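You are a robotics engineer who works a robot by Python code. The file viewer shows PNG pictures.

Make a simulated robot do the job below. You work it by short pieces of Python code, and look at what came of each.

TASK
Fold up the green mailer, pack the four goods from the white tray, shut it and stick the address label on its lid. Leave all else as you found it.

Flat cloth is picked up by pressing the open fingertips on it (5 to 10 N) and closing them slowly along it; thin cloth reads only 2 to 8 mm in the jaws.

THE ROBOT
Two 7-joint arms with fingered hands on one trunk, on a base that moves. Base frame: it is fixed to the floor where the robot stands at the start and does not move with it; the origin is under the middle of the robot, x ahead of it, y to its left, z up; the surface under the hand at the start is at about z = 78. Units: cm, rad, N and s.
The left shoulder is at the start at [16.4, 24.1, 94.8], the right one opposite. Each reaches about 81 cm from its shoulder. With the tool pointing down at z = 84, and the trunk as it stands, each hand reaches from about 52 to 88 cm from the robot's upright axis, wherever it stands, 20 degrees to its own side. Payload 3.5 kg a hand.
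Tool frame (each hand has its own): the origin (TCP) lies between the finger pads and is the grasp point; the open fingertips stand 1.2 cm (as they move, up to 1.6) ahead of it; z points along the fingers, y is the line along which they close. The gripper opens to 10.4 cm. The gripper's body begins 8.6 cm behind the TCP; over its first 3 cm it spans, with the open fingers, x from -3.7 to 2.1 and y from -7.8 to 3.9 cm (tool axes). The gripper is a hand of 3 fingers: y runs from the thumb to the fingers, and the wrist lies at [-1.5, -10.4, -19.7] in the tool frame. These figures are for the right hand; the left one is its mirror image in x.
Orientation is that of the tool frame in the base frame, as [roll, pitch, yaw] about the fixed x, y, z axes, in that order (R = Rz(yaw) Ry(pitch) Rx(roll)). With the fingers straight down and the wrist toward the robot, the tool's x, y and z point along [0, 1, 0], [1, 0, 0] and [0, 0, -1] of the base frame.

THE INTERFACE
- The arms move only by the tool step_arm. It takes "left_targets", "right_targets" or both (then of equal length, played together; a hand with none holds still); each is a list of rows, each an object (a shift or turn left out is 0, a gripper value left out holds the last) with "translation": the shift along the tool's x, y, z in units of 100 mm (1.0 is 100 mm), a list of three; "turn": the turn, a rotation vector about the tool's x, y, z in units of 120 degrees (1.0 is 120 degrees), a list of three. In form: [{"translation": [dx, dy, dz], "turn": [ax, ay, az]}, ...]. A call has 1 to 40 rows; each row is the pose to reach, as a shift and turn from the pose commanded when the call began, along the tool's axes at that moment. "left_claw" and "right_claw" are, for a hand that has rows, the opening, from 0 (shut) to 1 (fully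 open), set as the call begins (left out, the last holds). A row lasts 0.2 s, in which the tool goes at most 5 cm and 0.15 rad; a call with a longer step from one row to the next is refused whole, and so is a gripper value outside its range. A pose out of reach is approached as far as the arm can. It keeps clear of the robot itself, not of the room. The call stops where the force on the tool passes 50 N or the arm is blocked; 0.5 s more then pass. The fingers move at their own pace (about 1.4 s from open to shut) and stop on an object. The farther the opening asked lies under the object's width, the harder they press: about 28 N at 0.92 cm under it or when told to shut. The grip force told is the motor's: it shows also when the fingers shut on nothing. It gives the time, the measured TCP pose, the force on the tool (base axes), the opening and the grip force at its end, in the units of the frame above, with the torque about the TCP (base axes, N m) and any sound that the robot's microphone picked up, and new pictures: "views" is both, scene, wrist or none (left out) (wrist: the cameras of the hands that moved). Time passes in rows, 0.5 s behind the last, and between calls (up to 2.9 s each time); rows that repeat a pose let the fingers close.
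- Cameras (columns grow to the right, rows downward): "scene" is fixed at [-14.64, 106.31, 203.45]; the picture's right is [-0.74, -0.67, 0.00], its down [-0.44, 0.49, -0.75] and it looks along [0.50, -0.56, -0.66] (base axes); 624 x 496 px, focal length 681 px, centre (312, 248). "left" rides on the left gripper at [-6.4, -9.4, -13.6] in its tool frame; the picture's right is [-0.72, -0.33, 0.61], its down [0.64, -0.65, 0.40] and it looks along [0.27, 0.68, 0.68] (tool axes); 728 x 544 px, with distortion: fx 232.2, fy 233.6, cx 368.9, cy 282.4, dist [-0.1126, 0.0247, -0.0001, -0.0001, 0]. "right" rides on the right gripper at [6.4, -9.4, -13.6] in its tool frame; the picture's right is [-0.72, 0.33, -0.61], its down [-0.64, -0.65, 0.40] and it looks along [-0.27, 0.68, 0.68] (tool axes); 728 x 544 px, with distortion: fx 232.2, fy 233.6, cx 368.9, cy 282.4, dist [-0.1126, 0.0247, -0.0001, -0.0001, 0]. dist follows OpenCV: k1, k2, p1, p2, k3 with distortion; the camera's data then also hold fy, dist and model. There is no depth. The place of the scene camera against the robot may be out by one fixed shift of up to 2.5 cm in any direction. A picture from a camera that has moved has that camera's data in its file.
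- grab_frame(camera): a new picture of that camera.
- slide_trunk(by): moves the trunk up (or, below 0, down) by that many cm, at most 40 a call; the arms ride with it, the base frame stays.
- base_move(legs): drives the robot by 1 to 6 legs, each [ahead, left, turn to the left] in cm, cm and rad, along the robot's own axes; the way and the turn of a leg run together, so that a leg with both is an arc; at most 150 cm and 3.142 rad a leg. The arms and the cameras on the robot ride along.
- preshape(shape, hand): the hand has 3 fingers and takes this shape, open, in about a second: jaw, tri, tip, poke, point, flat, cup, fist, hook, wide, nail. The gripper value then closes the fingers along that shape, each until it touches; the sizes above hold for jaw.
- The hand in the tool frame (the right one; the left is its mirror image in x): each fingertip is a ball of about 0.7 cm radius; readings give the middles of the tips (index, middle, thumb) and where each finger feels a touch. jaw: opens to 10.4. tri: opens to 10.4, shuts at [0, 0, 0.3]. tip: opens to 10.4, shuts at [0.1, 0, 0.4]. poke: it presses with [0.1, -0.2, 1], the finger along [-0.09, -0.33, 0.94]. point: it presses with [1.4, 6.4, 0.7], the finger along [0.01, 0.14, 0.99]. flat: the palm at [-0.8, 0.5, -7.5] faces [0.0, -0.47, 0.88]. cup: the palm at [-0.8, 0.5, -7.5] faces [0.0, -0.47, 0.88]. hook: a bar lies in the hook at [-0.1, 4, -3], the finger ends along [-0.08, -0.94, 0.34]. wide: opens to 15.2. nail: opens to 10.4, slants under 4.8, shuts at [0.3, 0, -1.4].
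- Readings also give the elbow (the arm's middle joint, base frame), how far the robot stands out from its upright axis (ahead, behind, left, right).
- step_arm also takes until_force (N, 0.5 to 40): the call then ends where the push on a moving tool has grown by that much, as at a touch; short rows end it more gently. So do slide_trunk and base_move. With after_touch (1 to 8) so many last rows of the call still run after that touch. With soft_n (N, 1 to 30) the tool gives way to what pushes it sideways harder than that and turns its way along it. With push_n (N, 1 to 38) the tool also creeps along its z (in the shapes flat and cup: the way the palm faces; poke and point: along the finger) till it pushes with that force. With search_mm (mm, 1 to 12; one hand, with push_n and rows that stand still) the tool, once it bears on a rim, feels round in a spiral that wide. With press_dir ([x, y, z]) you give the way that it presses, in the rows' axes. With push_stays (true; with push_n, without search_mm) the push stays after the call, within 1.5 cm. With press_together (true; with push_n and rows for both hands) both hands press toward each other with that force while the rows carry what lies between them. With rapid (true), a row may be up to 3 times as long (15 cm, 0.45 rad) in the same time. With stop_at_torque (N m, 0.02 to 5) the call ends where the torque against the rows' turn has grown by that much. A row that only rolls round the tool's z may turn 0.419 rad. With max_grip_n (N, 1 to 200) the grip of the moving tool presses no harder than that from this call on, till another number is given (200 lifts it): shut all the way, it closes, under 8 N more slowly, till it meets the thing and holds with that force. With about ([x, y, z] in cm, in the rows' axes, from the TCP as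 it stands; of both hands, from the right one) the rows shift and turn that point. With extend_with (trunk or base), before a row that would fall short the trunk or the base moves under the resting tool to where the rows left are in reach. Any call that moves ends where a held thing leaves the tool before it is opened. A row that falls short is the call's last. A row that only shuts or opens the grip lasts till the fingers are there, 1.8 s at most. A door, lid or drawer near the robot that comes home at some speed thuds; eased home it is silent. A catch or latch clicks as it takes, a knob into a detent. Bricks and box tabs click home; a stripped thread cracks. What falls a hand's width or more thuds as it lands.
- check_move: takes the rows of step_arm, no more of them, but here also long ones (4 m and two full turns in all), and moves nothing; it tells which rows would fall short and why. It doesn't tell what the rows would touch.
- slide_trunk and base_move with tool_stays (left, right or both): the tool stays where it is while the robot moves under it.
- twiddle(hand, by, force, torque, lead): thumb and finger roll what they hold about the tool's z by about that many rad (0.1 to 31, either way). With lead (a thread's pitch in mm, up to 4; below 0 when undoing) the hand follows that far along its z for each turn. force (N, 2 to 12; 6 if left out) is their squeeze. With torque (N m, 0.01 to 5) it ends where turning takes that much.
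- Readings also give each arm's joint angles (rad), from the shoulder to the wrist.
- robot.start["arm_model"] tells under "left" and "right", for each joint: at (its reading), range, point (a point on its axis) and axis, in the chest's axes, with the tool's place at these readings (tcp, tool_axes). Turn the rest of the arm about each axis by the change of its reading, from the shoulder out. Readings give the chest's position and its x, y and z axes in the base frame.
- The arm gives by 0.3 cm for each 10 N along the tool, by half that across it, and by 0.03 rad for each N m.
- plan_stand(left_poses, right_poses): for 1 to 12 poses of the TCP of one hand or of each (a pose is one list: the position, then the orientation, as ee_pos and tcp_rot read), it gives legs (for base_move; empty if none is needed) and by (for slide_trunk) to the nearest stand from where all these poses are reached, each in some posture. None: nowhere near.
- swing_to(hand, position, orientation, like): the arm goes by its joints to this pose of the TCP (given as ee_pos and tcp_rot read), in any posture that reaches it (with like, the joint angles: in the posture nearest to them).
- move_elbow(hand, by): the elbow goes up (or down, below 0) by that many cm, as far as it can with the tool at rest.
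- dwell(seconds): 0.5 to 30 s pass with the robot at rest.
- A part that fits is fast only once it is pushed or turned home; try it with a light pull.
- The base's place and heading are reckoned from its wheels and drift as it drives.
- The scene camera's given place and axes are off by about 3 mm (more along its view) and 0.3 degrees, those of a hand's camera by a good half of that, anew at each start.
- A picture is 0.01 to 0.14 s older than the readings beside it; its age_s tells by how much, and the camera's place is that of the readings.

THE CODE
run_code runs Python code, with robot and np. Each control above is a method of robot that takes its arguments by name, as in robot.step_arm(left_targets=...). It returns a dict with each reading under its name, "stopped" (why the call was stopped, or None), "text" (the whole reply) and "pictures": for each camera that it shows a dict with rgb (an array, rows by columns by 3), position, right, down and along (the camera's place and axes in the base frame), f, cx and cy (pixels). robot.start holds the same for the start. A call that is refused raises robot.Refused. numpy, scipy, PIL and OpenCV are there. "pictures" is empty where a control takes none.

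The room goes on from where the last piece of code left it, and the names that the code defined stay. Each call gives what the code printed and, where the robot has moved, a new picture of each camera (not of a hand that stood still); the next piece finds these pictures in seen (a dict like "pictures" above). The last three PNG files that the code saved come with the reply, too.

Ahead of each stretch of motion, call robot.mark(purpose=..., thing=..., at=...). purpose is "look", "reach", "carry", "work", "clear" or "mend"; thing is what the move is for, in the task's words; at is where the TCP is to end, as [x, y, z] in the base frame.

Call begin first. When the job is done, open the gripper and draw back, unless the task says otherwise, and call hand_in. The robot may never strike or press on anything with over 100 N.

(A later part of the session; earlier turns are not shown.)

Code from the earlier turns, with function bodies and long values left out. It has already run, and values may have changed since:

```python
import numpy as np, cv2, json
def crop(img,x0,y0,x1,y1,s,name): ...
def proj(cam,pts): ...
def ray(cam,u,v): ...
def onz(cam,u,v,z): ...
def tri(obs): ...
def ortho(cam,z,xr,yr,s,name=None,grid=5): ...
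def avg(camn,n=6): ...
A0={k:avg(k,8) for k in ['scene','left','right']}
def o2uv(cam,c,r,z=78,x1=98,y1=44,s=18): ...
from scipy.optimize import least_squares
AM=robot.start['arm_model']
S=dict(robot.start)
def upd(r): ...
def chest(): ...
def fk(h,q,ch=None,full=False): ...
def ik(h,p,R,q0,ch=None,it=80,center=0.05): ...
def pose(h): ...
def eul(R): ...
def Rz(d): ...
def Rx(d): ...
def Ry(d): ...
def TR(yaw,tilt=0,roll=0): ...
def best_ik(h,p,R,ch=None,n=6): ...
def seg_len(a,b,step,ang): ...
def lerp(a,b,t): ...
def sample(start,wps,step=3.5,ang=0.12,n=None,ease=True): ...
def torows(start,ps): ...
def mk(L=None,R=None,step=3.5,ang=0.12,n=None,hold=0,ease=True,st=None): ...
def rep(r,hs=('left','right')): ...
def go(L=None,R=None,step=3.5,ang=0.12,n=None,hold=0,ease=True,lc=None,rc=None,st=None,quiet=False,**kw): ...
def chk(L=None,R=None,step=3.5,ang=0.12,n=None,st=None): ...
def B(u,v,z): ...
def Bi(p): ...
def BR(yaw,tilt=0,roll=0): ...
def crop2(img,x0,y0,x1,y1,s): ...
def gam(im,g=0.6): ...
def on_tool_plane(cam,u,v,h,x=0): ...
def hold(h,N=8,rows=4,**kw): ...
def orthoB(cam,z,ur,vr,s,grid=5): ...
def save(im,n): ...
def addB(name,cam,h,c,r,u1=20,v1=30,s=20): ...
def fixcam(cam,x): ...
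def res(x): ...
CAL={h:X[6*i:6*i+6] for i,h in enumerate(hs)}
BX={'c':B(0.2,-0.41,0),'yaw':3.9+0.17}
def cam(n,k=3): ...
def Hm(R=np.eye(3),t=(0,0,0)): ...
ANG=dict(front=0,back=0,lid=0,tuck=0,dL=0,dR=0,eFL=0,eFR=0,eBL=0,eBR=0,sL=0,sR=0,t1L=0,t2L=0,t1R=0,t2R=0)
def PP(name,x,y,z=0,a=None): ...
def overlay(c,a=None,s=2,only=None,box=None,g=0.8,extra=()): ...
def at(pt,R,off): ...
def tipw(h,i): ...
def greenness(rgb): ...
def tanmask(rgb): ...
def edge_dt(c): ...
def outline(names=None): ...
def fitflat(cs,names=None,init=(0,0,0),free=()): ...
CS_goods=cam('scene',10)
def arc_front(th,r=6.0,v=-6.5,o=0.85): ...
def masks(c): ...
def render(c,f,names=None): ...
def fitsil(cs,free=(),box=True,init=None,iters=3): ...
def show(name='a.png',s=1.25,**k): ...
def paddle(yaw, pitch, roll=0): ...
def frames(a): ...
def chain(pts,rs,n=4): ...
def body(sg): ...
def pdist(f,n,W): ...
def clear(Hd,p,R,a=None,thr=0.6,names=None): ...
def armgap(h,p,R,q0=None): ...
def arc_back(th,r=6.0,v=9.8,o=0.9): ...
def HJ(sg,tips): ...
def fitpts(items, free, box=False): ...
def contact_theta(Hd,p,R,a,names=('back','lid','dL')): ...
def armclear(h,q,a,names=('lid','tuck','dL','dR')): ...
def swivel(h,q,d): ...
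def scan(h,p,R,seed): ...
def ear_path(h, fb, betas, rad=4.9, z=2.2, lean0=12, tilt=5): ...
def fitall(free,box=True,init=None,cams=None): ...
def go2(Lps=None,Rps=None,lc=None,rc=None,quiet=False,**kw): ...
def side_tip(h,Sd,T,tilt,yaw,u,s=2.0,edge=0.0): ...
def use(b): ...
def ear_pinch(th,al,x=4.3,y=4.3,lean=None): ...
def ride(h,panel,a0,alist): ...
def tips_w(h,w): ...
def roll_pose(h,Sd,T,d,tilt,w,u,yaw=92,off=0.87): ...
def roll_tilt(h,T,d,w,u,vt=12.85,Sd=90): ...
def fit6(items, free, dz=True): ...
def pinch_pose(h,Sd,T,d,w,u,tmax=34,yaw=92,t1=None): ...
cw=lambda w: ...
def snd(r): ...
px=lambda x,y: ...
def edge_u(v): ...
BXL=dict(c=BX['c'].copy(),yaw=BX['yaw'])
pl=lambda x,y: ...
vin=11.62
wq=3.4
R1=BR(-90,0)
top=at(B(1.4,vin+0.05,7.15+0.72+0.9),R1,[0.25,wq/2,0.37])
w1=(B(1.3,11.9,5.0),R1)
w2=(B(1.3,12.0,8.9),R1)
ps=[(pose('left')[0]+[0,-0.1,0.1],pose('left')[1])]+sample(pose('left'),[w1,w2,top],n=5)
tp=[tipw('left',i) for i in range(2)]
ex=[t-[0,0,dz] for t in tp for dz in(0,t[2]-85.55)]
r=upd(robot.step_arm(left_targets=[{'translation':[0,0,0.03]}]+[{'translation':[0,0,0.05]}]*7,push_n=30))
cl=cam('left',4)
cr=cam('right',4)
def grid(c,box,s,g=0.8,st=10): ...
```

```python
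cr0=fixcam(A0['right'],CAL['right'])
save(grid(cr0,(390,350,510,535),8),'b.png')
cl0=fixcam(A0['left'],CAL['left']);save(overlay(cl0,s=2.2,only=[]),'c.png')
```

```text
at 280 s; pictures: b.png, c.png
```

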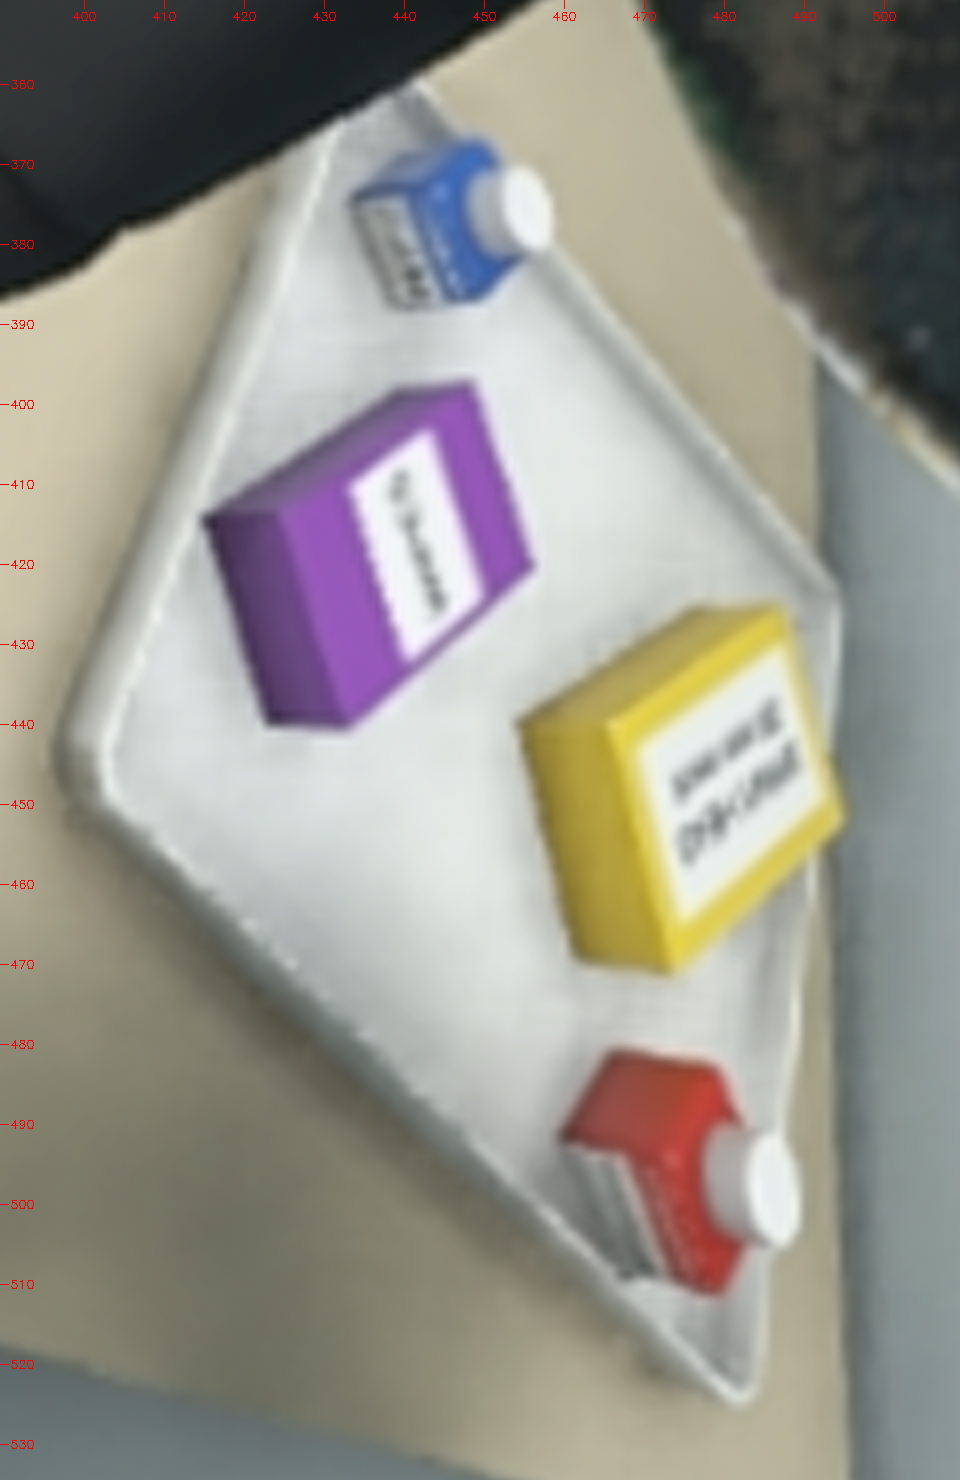

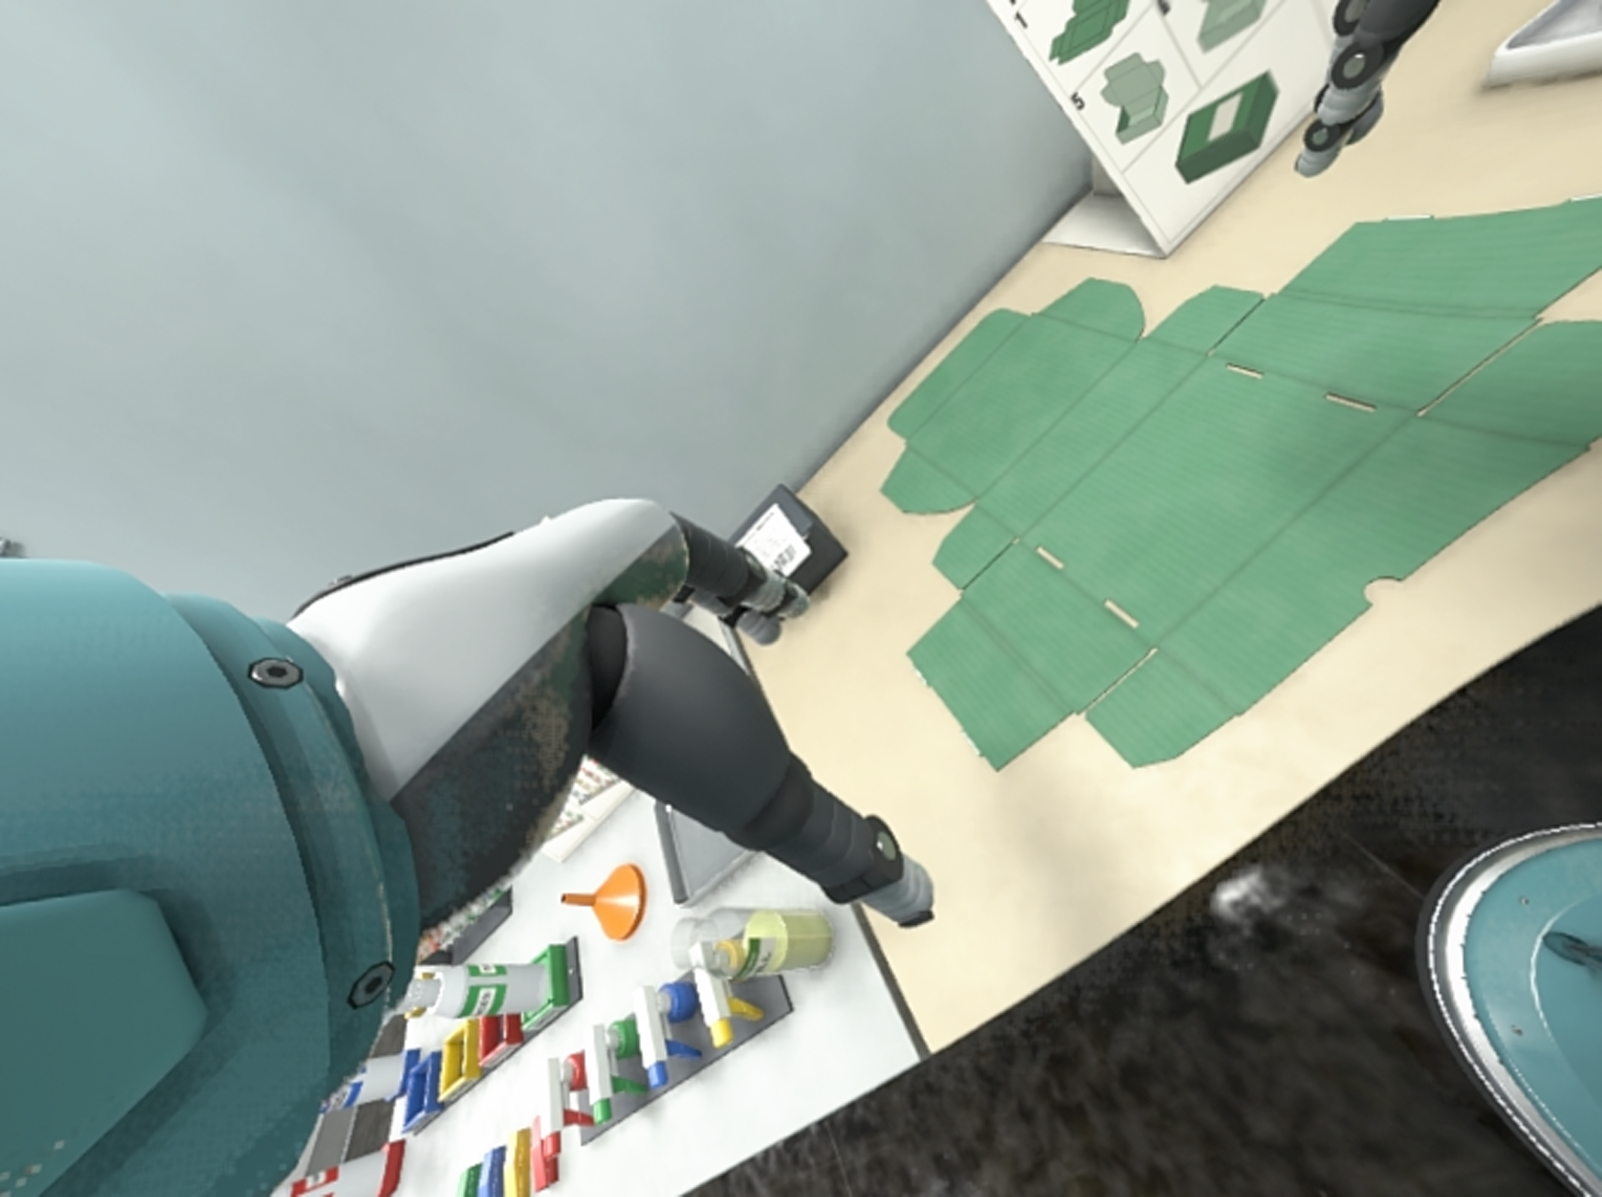

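```python
sc=lambda X,Y:(400+X/12-.5,175+Y/12-.5);rc_=lambda X,Y:(390+X/8-.5,350+Y/8-.5)
def fitbox(obs,x0):
    def res(x):
        o=[]
        for c,(a,b,t),uv in obs:
            P_=np.array([x[0],x[1],x[6]])+Rz(x[2])@np.array([a*x[3]/2,b*x[4]/2,t*x[5]]);o+=list((proj(c,P_)-uv))
        return np.r_[o,(x[6]-78.2)*3]
    s=least_squares(res,x0);print(s.x.round(2),'rms',np.sqrt(np.mean(s.fun**2)).round(2));return s.x
cs0=CS_goods
# a: +1 far, b: +1 left
pur=fitbox([(cs0,(1,1,1),sc(462,517)),(cs0,(1,-1,1),sc(668,507)),(cs0,(-1,-1,1),sc(748,750)),(cs0,(-1,1,1),sc(533,760)),(cs0,(-1,1,0),sc(525,835)),(cs0,(-1,-1,0),sc(732,826)),
 (cr0,(-1,1,1),rc_(278,510)),(cr0,(-1,-1,1),rc_(347,731)),(cr0,(1,-1,1),rc_(535,567)),(cr0,(1,1,1),rc_(472,380)),(cr0,(-1,1,0),rc_(203,518)),(cr0,(-1,-1,0),rc_(266,726)),(cr0,(1,1,0),rc_(395,390))],[55,-30,-45,8,5,3,78.2])
yel=fitbox([(cs0,(1,1,1),sc(803,213)),(cs0,(1,-1,1),sc(1045,222)),(cs0,(-1,-1,1),sc(1093,487)),(cs0,(-1,1,1),sc(835,478)),(cs0,(-1,1,0),sc(820,568)),(cs0,(-1,-1,0),sc(1075,580)),
 (cr0,(-1,1,1),rc_(610,720)),(cr0,(-1,-1,1),rc_(675,974)),(cr0,(1,-1,1),rc_(848,820)),(cr0,(1,1,1),rc_(783,603)),(cr0,(-1,1,0),rc_(516,720)),(cr0,(-1,-1,0),rc_(577,962)),(cr0,(1,1,0),rc_(695,605))],[53,-42,-45,8,5,3,78.2])
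blu=fitbox([(cs0,(0,0,1),sc(305,400)),(cs0,(-1,1,0),sc(236,587)),(cs0,(-1,-1,0),sc(372,578)),(cr0,(0,0,1),rc_(527,208)),(cr0,(-1,1,0),rc_(350,200)),(cr0,(-1,-1,0),rc_(395,310))],[63,-32,-45,3.5,3.5,5,78.2])
red=fitbox([(cs0,(0,0,1),sc(1290,457)),(cs0,(-1,1,0),sc(1205,650)),(cs0,(1,1,0),sc(1163,550)),(cr0,(0,0,1),rc_(772,1190)),(cr0,(-1,1,0),rc_(558,1135)),(cr0,(-1,-1,0),rc_(620,1282)),(cr0,(1,1,0),rc_(615,1050))],[45,-46,-45,3.5,3.5,5,78.2])
for n,a,b in[('blue shoulder NL',sc(243,505),rc_(425,190)),('blue shoulder NR',sc(384,492),rc_(470,303)),('red sh NL',sc(1222,565),rc_(660,1150)),('red sh NR',sc(1367,553),rc_(722,1297)),('tray near',sc(712,985),rc_(95,765)),('tray far right',sc(840,120),rc_(838,600)),('tray near right',sc(1482,535),rc_(745,1400))]:
    P_,e=tri([(cs0,*a),(cr0,*b)]);print(n,P_.round(2),np.round(e,2))
print('wall foot',[onz(cr0,*rc_(*uv),78).round(1) for uv in((815,350),(848,1450))])
save(np.hstack([grid(cs0,(140,280,230,370),10),grid(cr0,(160,35,275,135),9)]),'a.png');save(grid(cl0,(320,210,395,290),11),'b.png')
```

```text
[ 55.05 -30.89 -45.03   8.88   4.98   2.44  78.23] rms 0.24
[ 54.57 -45.11 -52.94  10.5    6.02   2.89  78.25] rms 0.19
[ 64.27 -31.53 -39.56   3.56   3.29   4.2   78.22] rms 0.18
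[ 45.23 -45.08 -40.12   3.34   3.7    4.2   78.38] rms 0.51
blue shoulder NL [ 64.66 -30.23  79.8 ] [0.07 0.07]
blue shoulder NR [ 61.91 -31.84  80.65] [0.03 0.03]
red sh NL [ 45.1  -41.72  81.59] [0.03 0.03]
red sh NR [ 42.89 -44.56  81.53] [0.12 0.12]
tray near [ 47.   -23.2   79.54] [0.07 0.07]
tray far right [ 62.37 -53.12  79.82] [0.04 0.04]
tray near right [ 41.55 -48.24  80.27] [0.12 0.12]
wall foot [array([ 72. , -54.9,  78. ]), array([ 41.8, -57.1,  78. ])]
at 280 s; pictures: a.png, b.png
```

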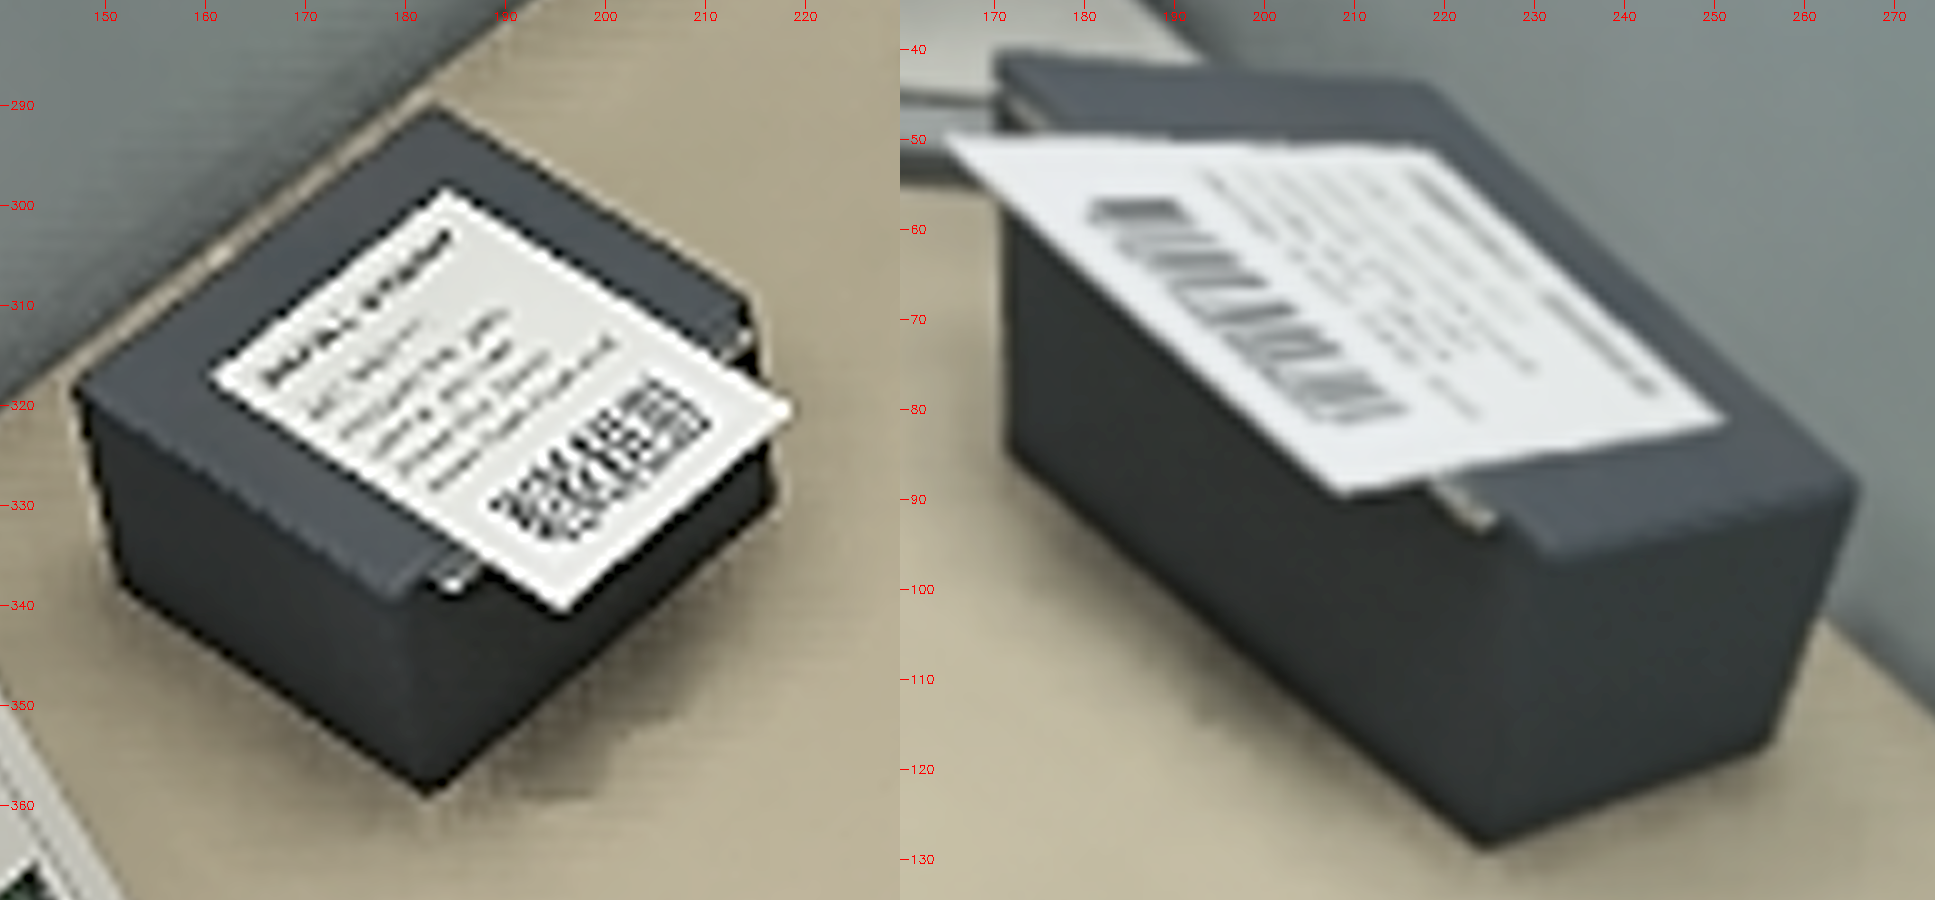

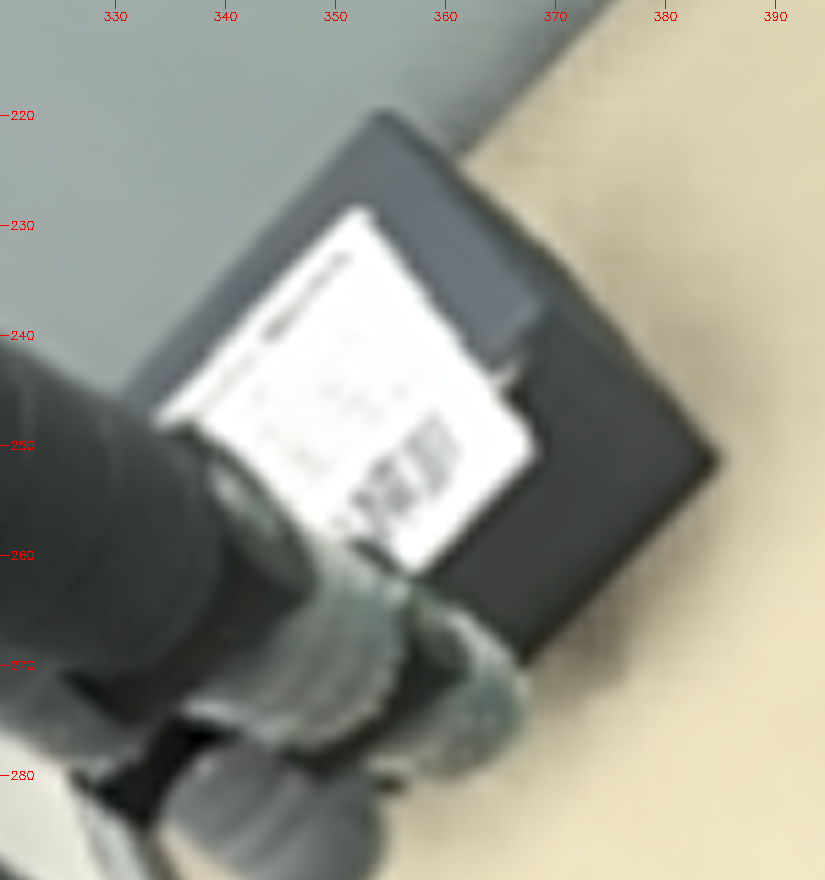

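```python
s1=lambda X,Y:(140+X/10-.5,280+Y/10-.5);r1=lambda X,Y:(160+(X-900)/9-.5,35+Y/9-.5);l1=lambda X,Y:(320+X/11-.5,210+Y/11-.5)
LBc={}
for n,o in dict(FL=[(cs0,*s1(210,375)),(cr0,*r1(1432,150)),(cl0,*l1(152,415))],FR=[(cs0,*s1(445,187)),(cr0,*r1(1728,420)),(cl0,*l1(358,203))],NR=[(cs0,*s1(794,408)),(cr0,*r1(1345,497)),(cl0,*l1(540,452))],NL=[(cs0,*s1(563,612)),(cr0,*r1(943,133))],
   dTNR=[(cs0,*s1(750,298)),(cr0,*r1(1552,562)),(cl0,*l1(548,298))],dTNL=[(cs0,*s1(395,600)),(cr0,*r1(993,60))],dBNR=[(cs0,*s1(778,510)),(cr0,*r1(1487,855)),(cl0,*l1(722,460))],dTFR=[(cs0,*s1(433,100)),(cr0,*r1(1862,483)),(cl0,*l1(385,105))],barR=[(cs0,*s1(745,337)),(cr0,*r1(1490,522)),(cl0,*l1(512,372))]).items():
    P_,e=tri(o);LBc[n]=P_;print(n,P_.round(2),np.round(e,2))
cs=cam('scene',10)
save(overlay(cs,s=11,box=(290,75,425,225),only=[]),'a.png')
```

```text
FL [84.66 47.39 85.66] [0.1  0.12 0.21]
FR [85.11 39.86 85.67] [0.08 0.07 0.1 ]
NR [73.67 39.04 85.46] [0.1  0.04 0.14]
NL [73.08 46.69 85.59] [0.09 0.09]
dTNR [77.2  37.2  85.32] [0.06 0.16 0.13]
dTNL [76.26 48.92 85.31] [0.03 0.03]
dBNR [77.24 37.33 78.16] [0.18 0.06 0.13]
dTFR [87.76 38.03 85.45] [0.11 0.1  0.09]
barR [76.29 38.38 85.44] [0.15 0.2  0.32]
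at 280 s; pictures: a.png
```

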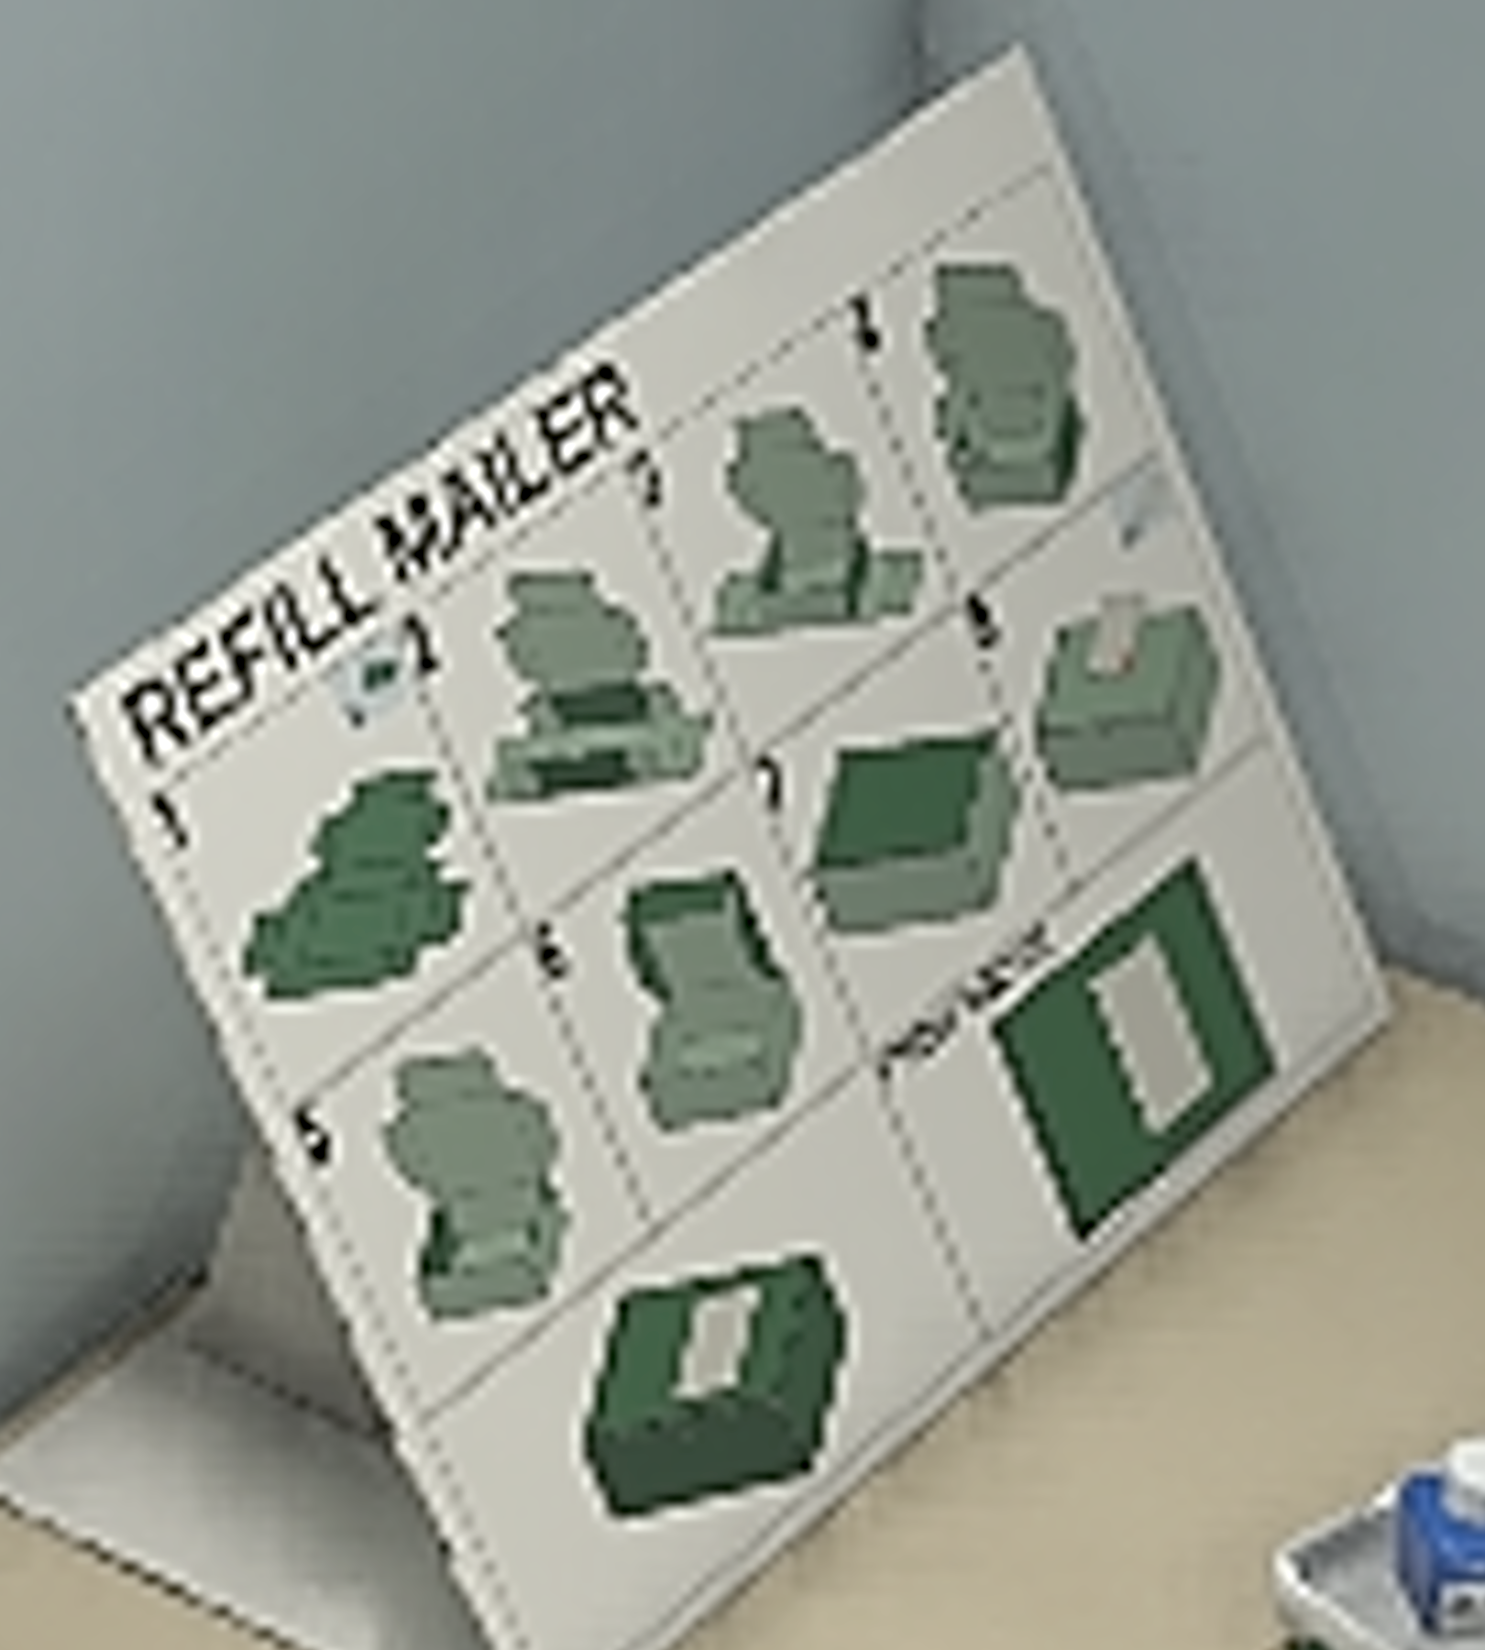

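```python
ANG.update(sL=89,sR=89,t1L=90,t2L=90,t1R=90,t2R=90,eBL=90,eFL=90,eBR=90,eFR=90)
use(BXL);zc=np.array([0,0,0.82])
pl_,Rl=pose('left');pr_,Rr=pose('right')
RL1=BR(-90,0);RR1=BR(90,0)
fr=(tipw('right',0)+tipw('right',1))/2;vr=Bi(fr)[1]-0.1;print('right wall v',vr,Bi(pr_),Bi(pl_))
Lp=[(pl_+[0,0,0.8]+zc,Rl),(B(1.4,12.1,9.0)+zc,RL1),(B(1.4,12.05,7.3)+zc,RL1),(B(1.4,12.05,5.2)+zc,RL1)]
Rp=[(pr_+[0,0,0.7]+zc,Rr),(B(1.6,vr-0.3,9.0)+zc,lerp((pr_,Rr),(pr_,RR1),0.7)[1]),(B(1.4,vr-0.2,7.3)+zc,RR1),(B(1.4,vr-0.2,5.2)+zc,RR1)]
robot.mark(purpose='reach',thing='side walls of the green mailer',at=list(map(float,Lp[-1][0]-zc)))
r=go2(Lps=Lp,Rps=Rp,lc=0.3,rc=0.3)
cl=cam('left');cr=cam('right');cs=cam('scene')
save(np.hstack([overlay(cr,s=3,box=(200,110,500,410),g=0.6,only=[]),overlay(cl,s=3,box=(260,110,560,410),g=0.6,only=[])]),'a.png')
print(Bi(pose('left')[0]),Bi(pose('right')[0]))
```

```text
right wall v -11.705268836942759 [  1.45 -13.34   8.41] [ 1.32 12.72  8.04]
t 280.9 stopped: None
  left [35.47, 23.8, 83.11] rot [-3.124, 0.022, 0.113] F [0.6, -0.1, -0.6] T [0.02, -0.01, 0.0] op 3.21 grip 0.1 elb [21.72, 56.59, 95.35]
     tips [[-0.6, 2.16, 0.39], [1.0, 2.3, 0.37], [-0.02, -2.24, 0.3]] q [1.923, 1.063, -1.236, 2.149, 1.941, -1.243, -0.351]
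  right [38.08, -0.69, 82.98] rot [-3.119, -0.026, -3.017] F [-0.3, 0.1, 0.1] T [0.01, -0.02, 0.05] op 3.01 grip 0.0 elb [28.17, -34.4, 98.21]
     tips [[0.64, 2.17, 0.36], [-1.12, 2.25, 0.45], [-0.04, -2.33, 0.32]] q [2.077, 0.73, -1.449, 1.89, -1.098, 1.201, 2.583]
   left joints allow a turn about the tool's z of : [2.967, -1.222]
   right joints allow a turn about the tool's z of : [0.349, -5.76]
[ 1.57 12.51  4.76] [  1.26 -12.12   4.63]
at 281 s; pictures: scene, right, left, a.png
```

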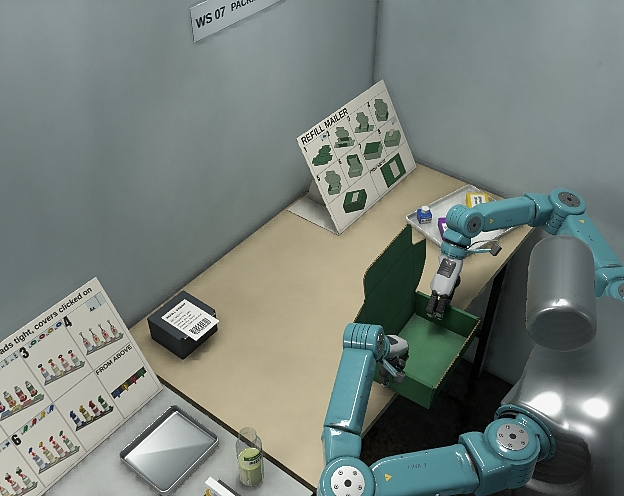

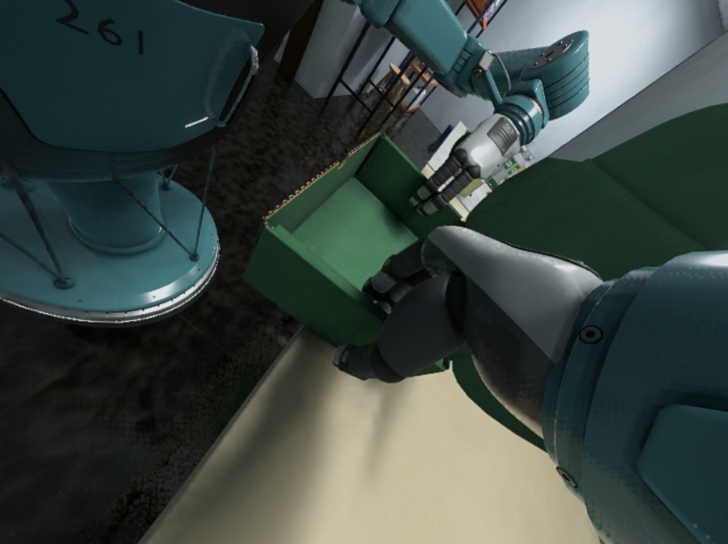

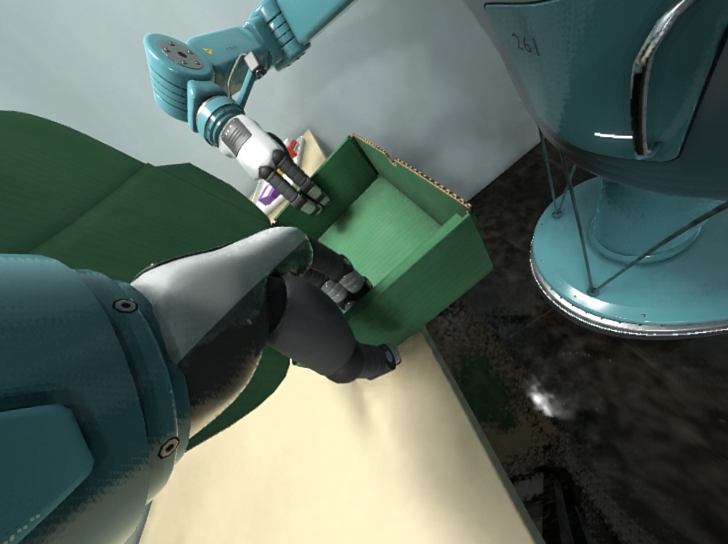

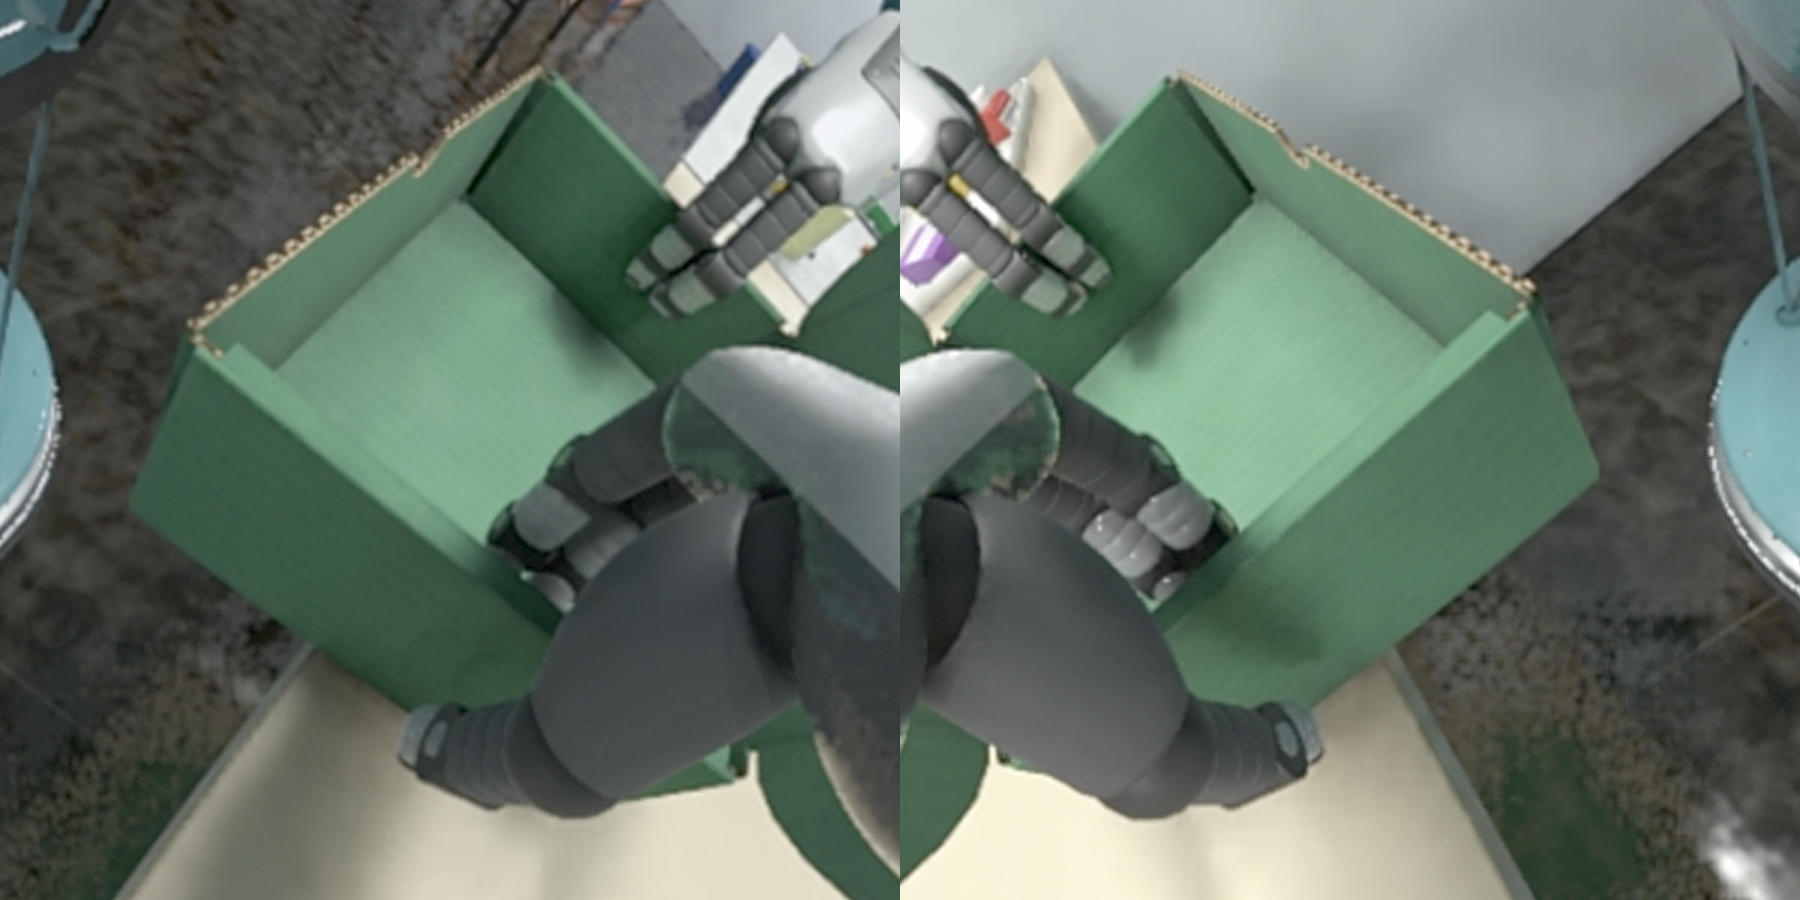

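```python
pl_,Rl=pose('left');pr_,Rr=pose('right')
Lg=(B(1.5,12.0,4.8),BR(-90,0));Rg=(B(1.4,-11.7,4.8),BR(90,0))
r=go2(Lps=[Lg,Lg,Lg],Rps=[Rg,Rg,Rg],lc=0.0,rc=0.0,max_grip_n=12)
c0=BX['c'].copy();c1=np.array([49.0,9.0,78.35]);dy=3.5-BX['yaw']
def carry(ps,f,dz):
    p,R=ps;return (c0+(c1-c0)*f+Rz(dy*f)@(p-c0)+[0,0,dz],Rz(dy*f)@R)
way=[(0.04,0.5),(0.16,0.7),(0.34,0.7),(0.53,0.7),(0.72,0.7),(0.88,0.6),(0.97,0.35),(1,0.05)]
Lp=[carry(pose('left'),*w_) for w_ in way];Rp=[carry(pose('right'),*w_) for w_ in way]
print(robot.check_move(left_targets=torows(pose('left'),Lp),right_targets=torows(pose('right'),Rp))['text'])
print(ik('right',*Rp[-1],S['right_joint angles'],center=0))
```

```text
t 282.2 stopped: None
  left [35.41, 23.2, 83.05] rot [-3.138, 0.004, 0.123] F [0.8, -2.3, 0.3] T [0.01, 0.0, 0.0] op 0.53 grip 12.2 elb [21.54, 56.84, 95.81]
     tips [[-0.6, 1.15, 0.33], [1.13, 1.21, 0.35], [0.01, -0.96, 0.3]] q [1.92, 1.065, -1.23, 2.173, 1.918, -1.215, -0.326]
  right [38.34, -0.25, 83.19] rot [-3.136, 0.0, -3.022] F [-1.4, 2.4, 0.0] T [0.02, 0.0, -0.01] op 0.34 grip 11.4 elb [27.93, -34.45, 98.17]
     tips [[0.58, 1.0, 0.4], [-1.11, 0.97, 0.53], [-0.06, -1.13, 0.31]] q [2.075, 0.738, -1.443, 1.909, -1.115, 1.171, 2.59]
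   left_mean force : [-0.02, -1.23, 0.03]
   left_touch : [[-0.6, 0.55, 0.36], [1.09, 0.67, 0.41], [-0.03, -0.46, 0.24]]
   right_mean force : [-0.14, 1.47, 0.21]
   right_touch : [[0.59, 0.51, 0.31], [-1.19, 0.47, 0.45], [-0.05, -0.5, 0.3]]
   left joints allow a turn about the tool's z of : [2.967, -1.047]
   right joints allow a turn about the tool's z of : [0.349, -5.76]
every row is in reach
left fingertips at the last pose, as now bent (base frame): [[49.0, 19.9, 82.6], [50.7, 19.9, 82.7], [49.4, 21.9, 82.8]]
right fingertips at the last pose, as now bent (base frame): [[50.6, -1.8, 82.6], [52.3, -1.6, 82.6], [51.3, -3.7, 82.7]]
(array([ 2.05,  0.52, -1.44,  1.27, -1.06,  1.34,  2.24]), np.float64(8.881784197001252e-16), np.float64(1.475876255174137e-16), np.float64(0.663301026490799))
at 282 s; pictures: scene, right, left
```

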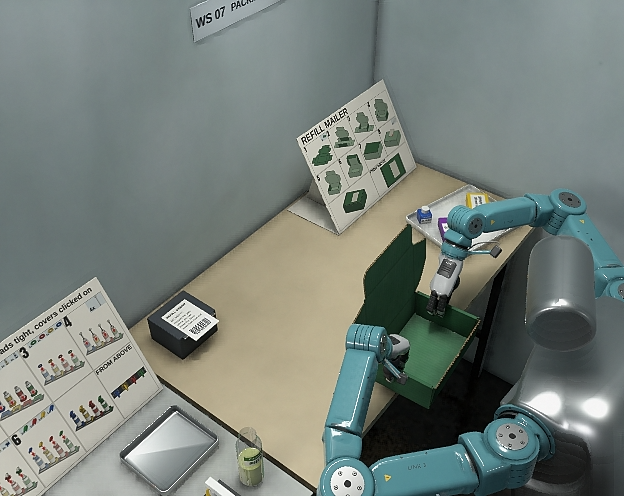

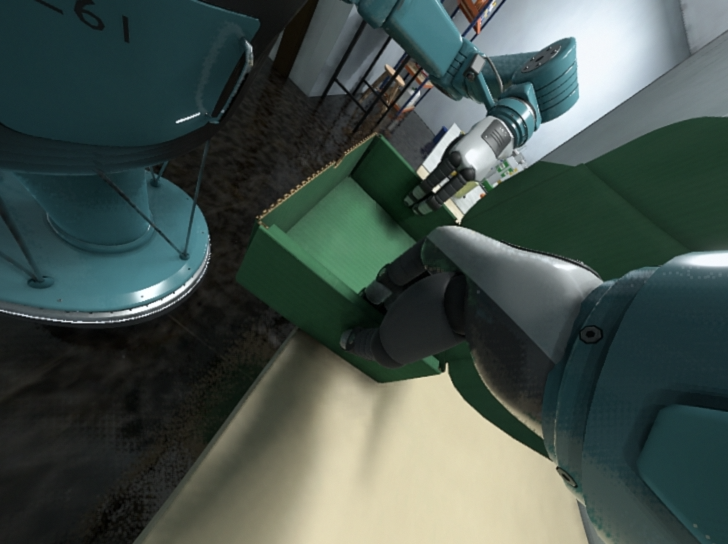

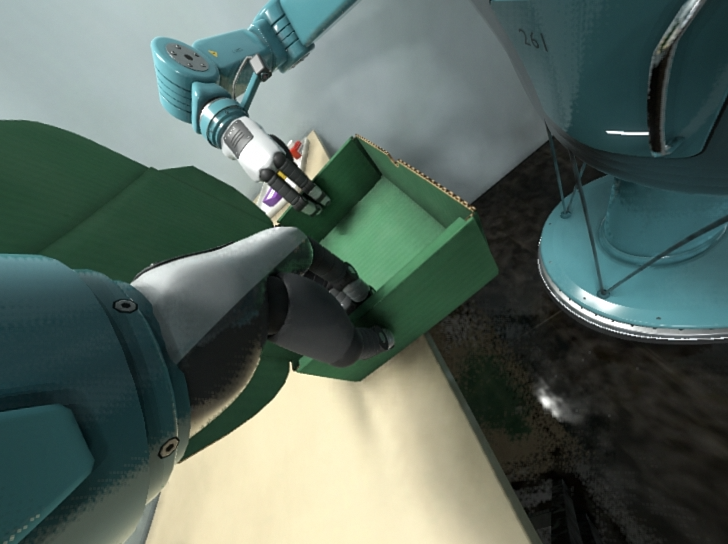

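```python
robot.mark(purpose='carry',thing='green mailer',at=list(map(float,Lp[-1][0])))
r=go2(Lps=Lp,Rps=Rp)
cl=cam('left');cr=cam('right');cs=cam('scene')
BX.update(c=c1.copy(),yaw=3.5);fitall(['front','back','lid','tuck'],cams=[cl,cr,cs]);BXL=dict(c=BX['c'].copy(),yaw=BX['yaw'])
show('a.png',only=['base','front','back','lid','tuck','dL','dR','sL','sR'])
```

```text
t 285.0 stopped: None
  left [49.6, 20.81, 83.3] rot [-3.139, 0.001, 0.065] F [0.2, -0.8, -1.2] T [-0.08, 0.01, 0.02] op 0.38 grip 11.8 elb [29.53, 48.5, 95.18]
     tips [[-0.67, 0.96, 0.41], [1.2, 0.92, 0.43], [0.01, -0.96, 0.3]] q [1.936, 0.681, -1.253, 1.489, 1.92, -1.358, -0.689]
  right [51.38, -2.51, 83.01] rot [-3.139, -0.002, -3.078] F [-0.4, 1.6, 2.4] T [0.04, -0.01, -0.02] op 0.48 grip 12.1 elb [31.54, -29.04, 97.64]
     tips [[0.6, 0.76, 0.39], [-1.12, 0.85, 0.4], [-0.06, -1.13, 0.31]] q [2.042, 0.522, -1.424, 1.26, -1.068, 1.354, 2.234]
   left_touch : [[-0.64, 0.59, 0.42], [1.07, 0.4, 0.35], [0.02, -0.49, 0.3]]
   right_touch : [[0.65, 0.43, 0.39], [-1.13, 0.45, 0.36], [0.08, -0.62, 0.24]]
   left joints allow a turn about the tool's z of : [1.222, -4.014]
   right joints allow a turn about the tool's z of : [0.524, -0.873]
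box [49.    8.75 78.35] 5.5 {'front': np.float64(88.5), 'back': np.float64(84.0), 'lid': np.float64(0.8), 'tuck': np.float64(-1.0)}
at 285 s; pictures: scene, right, left, a.png
```

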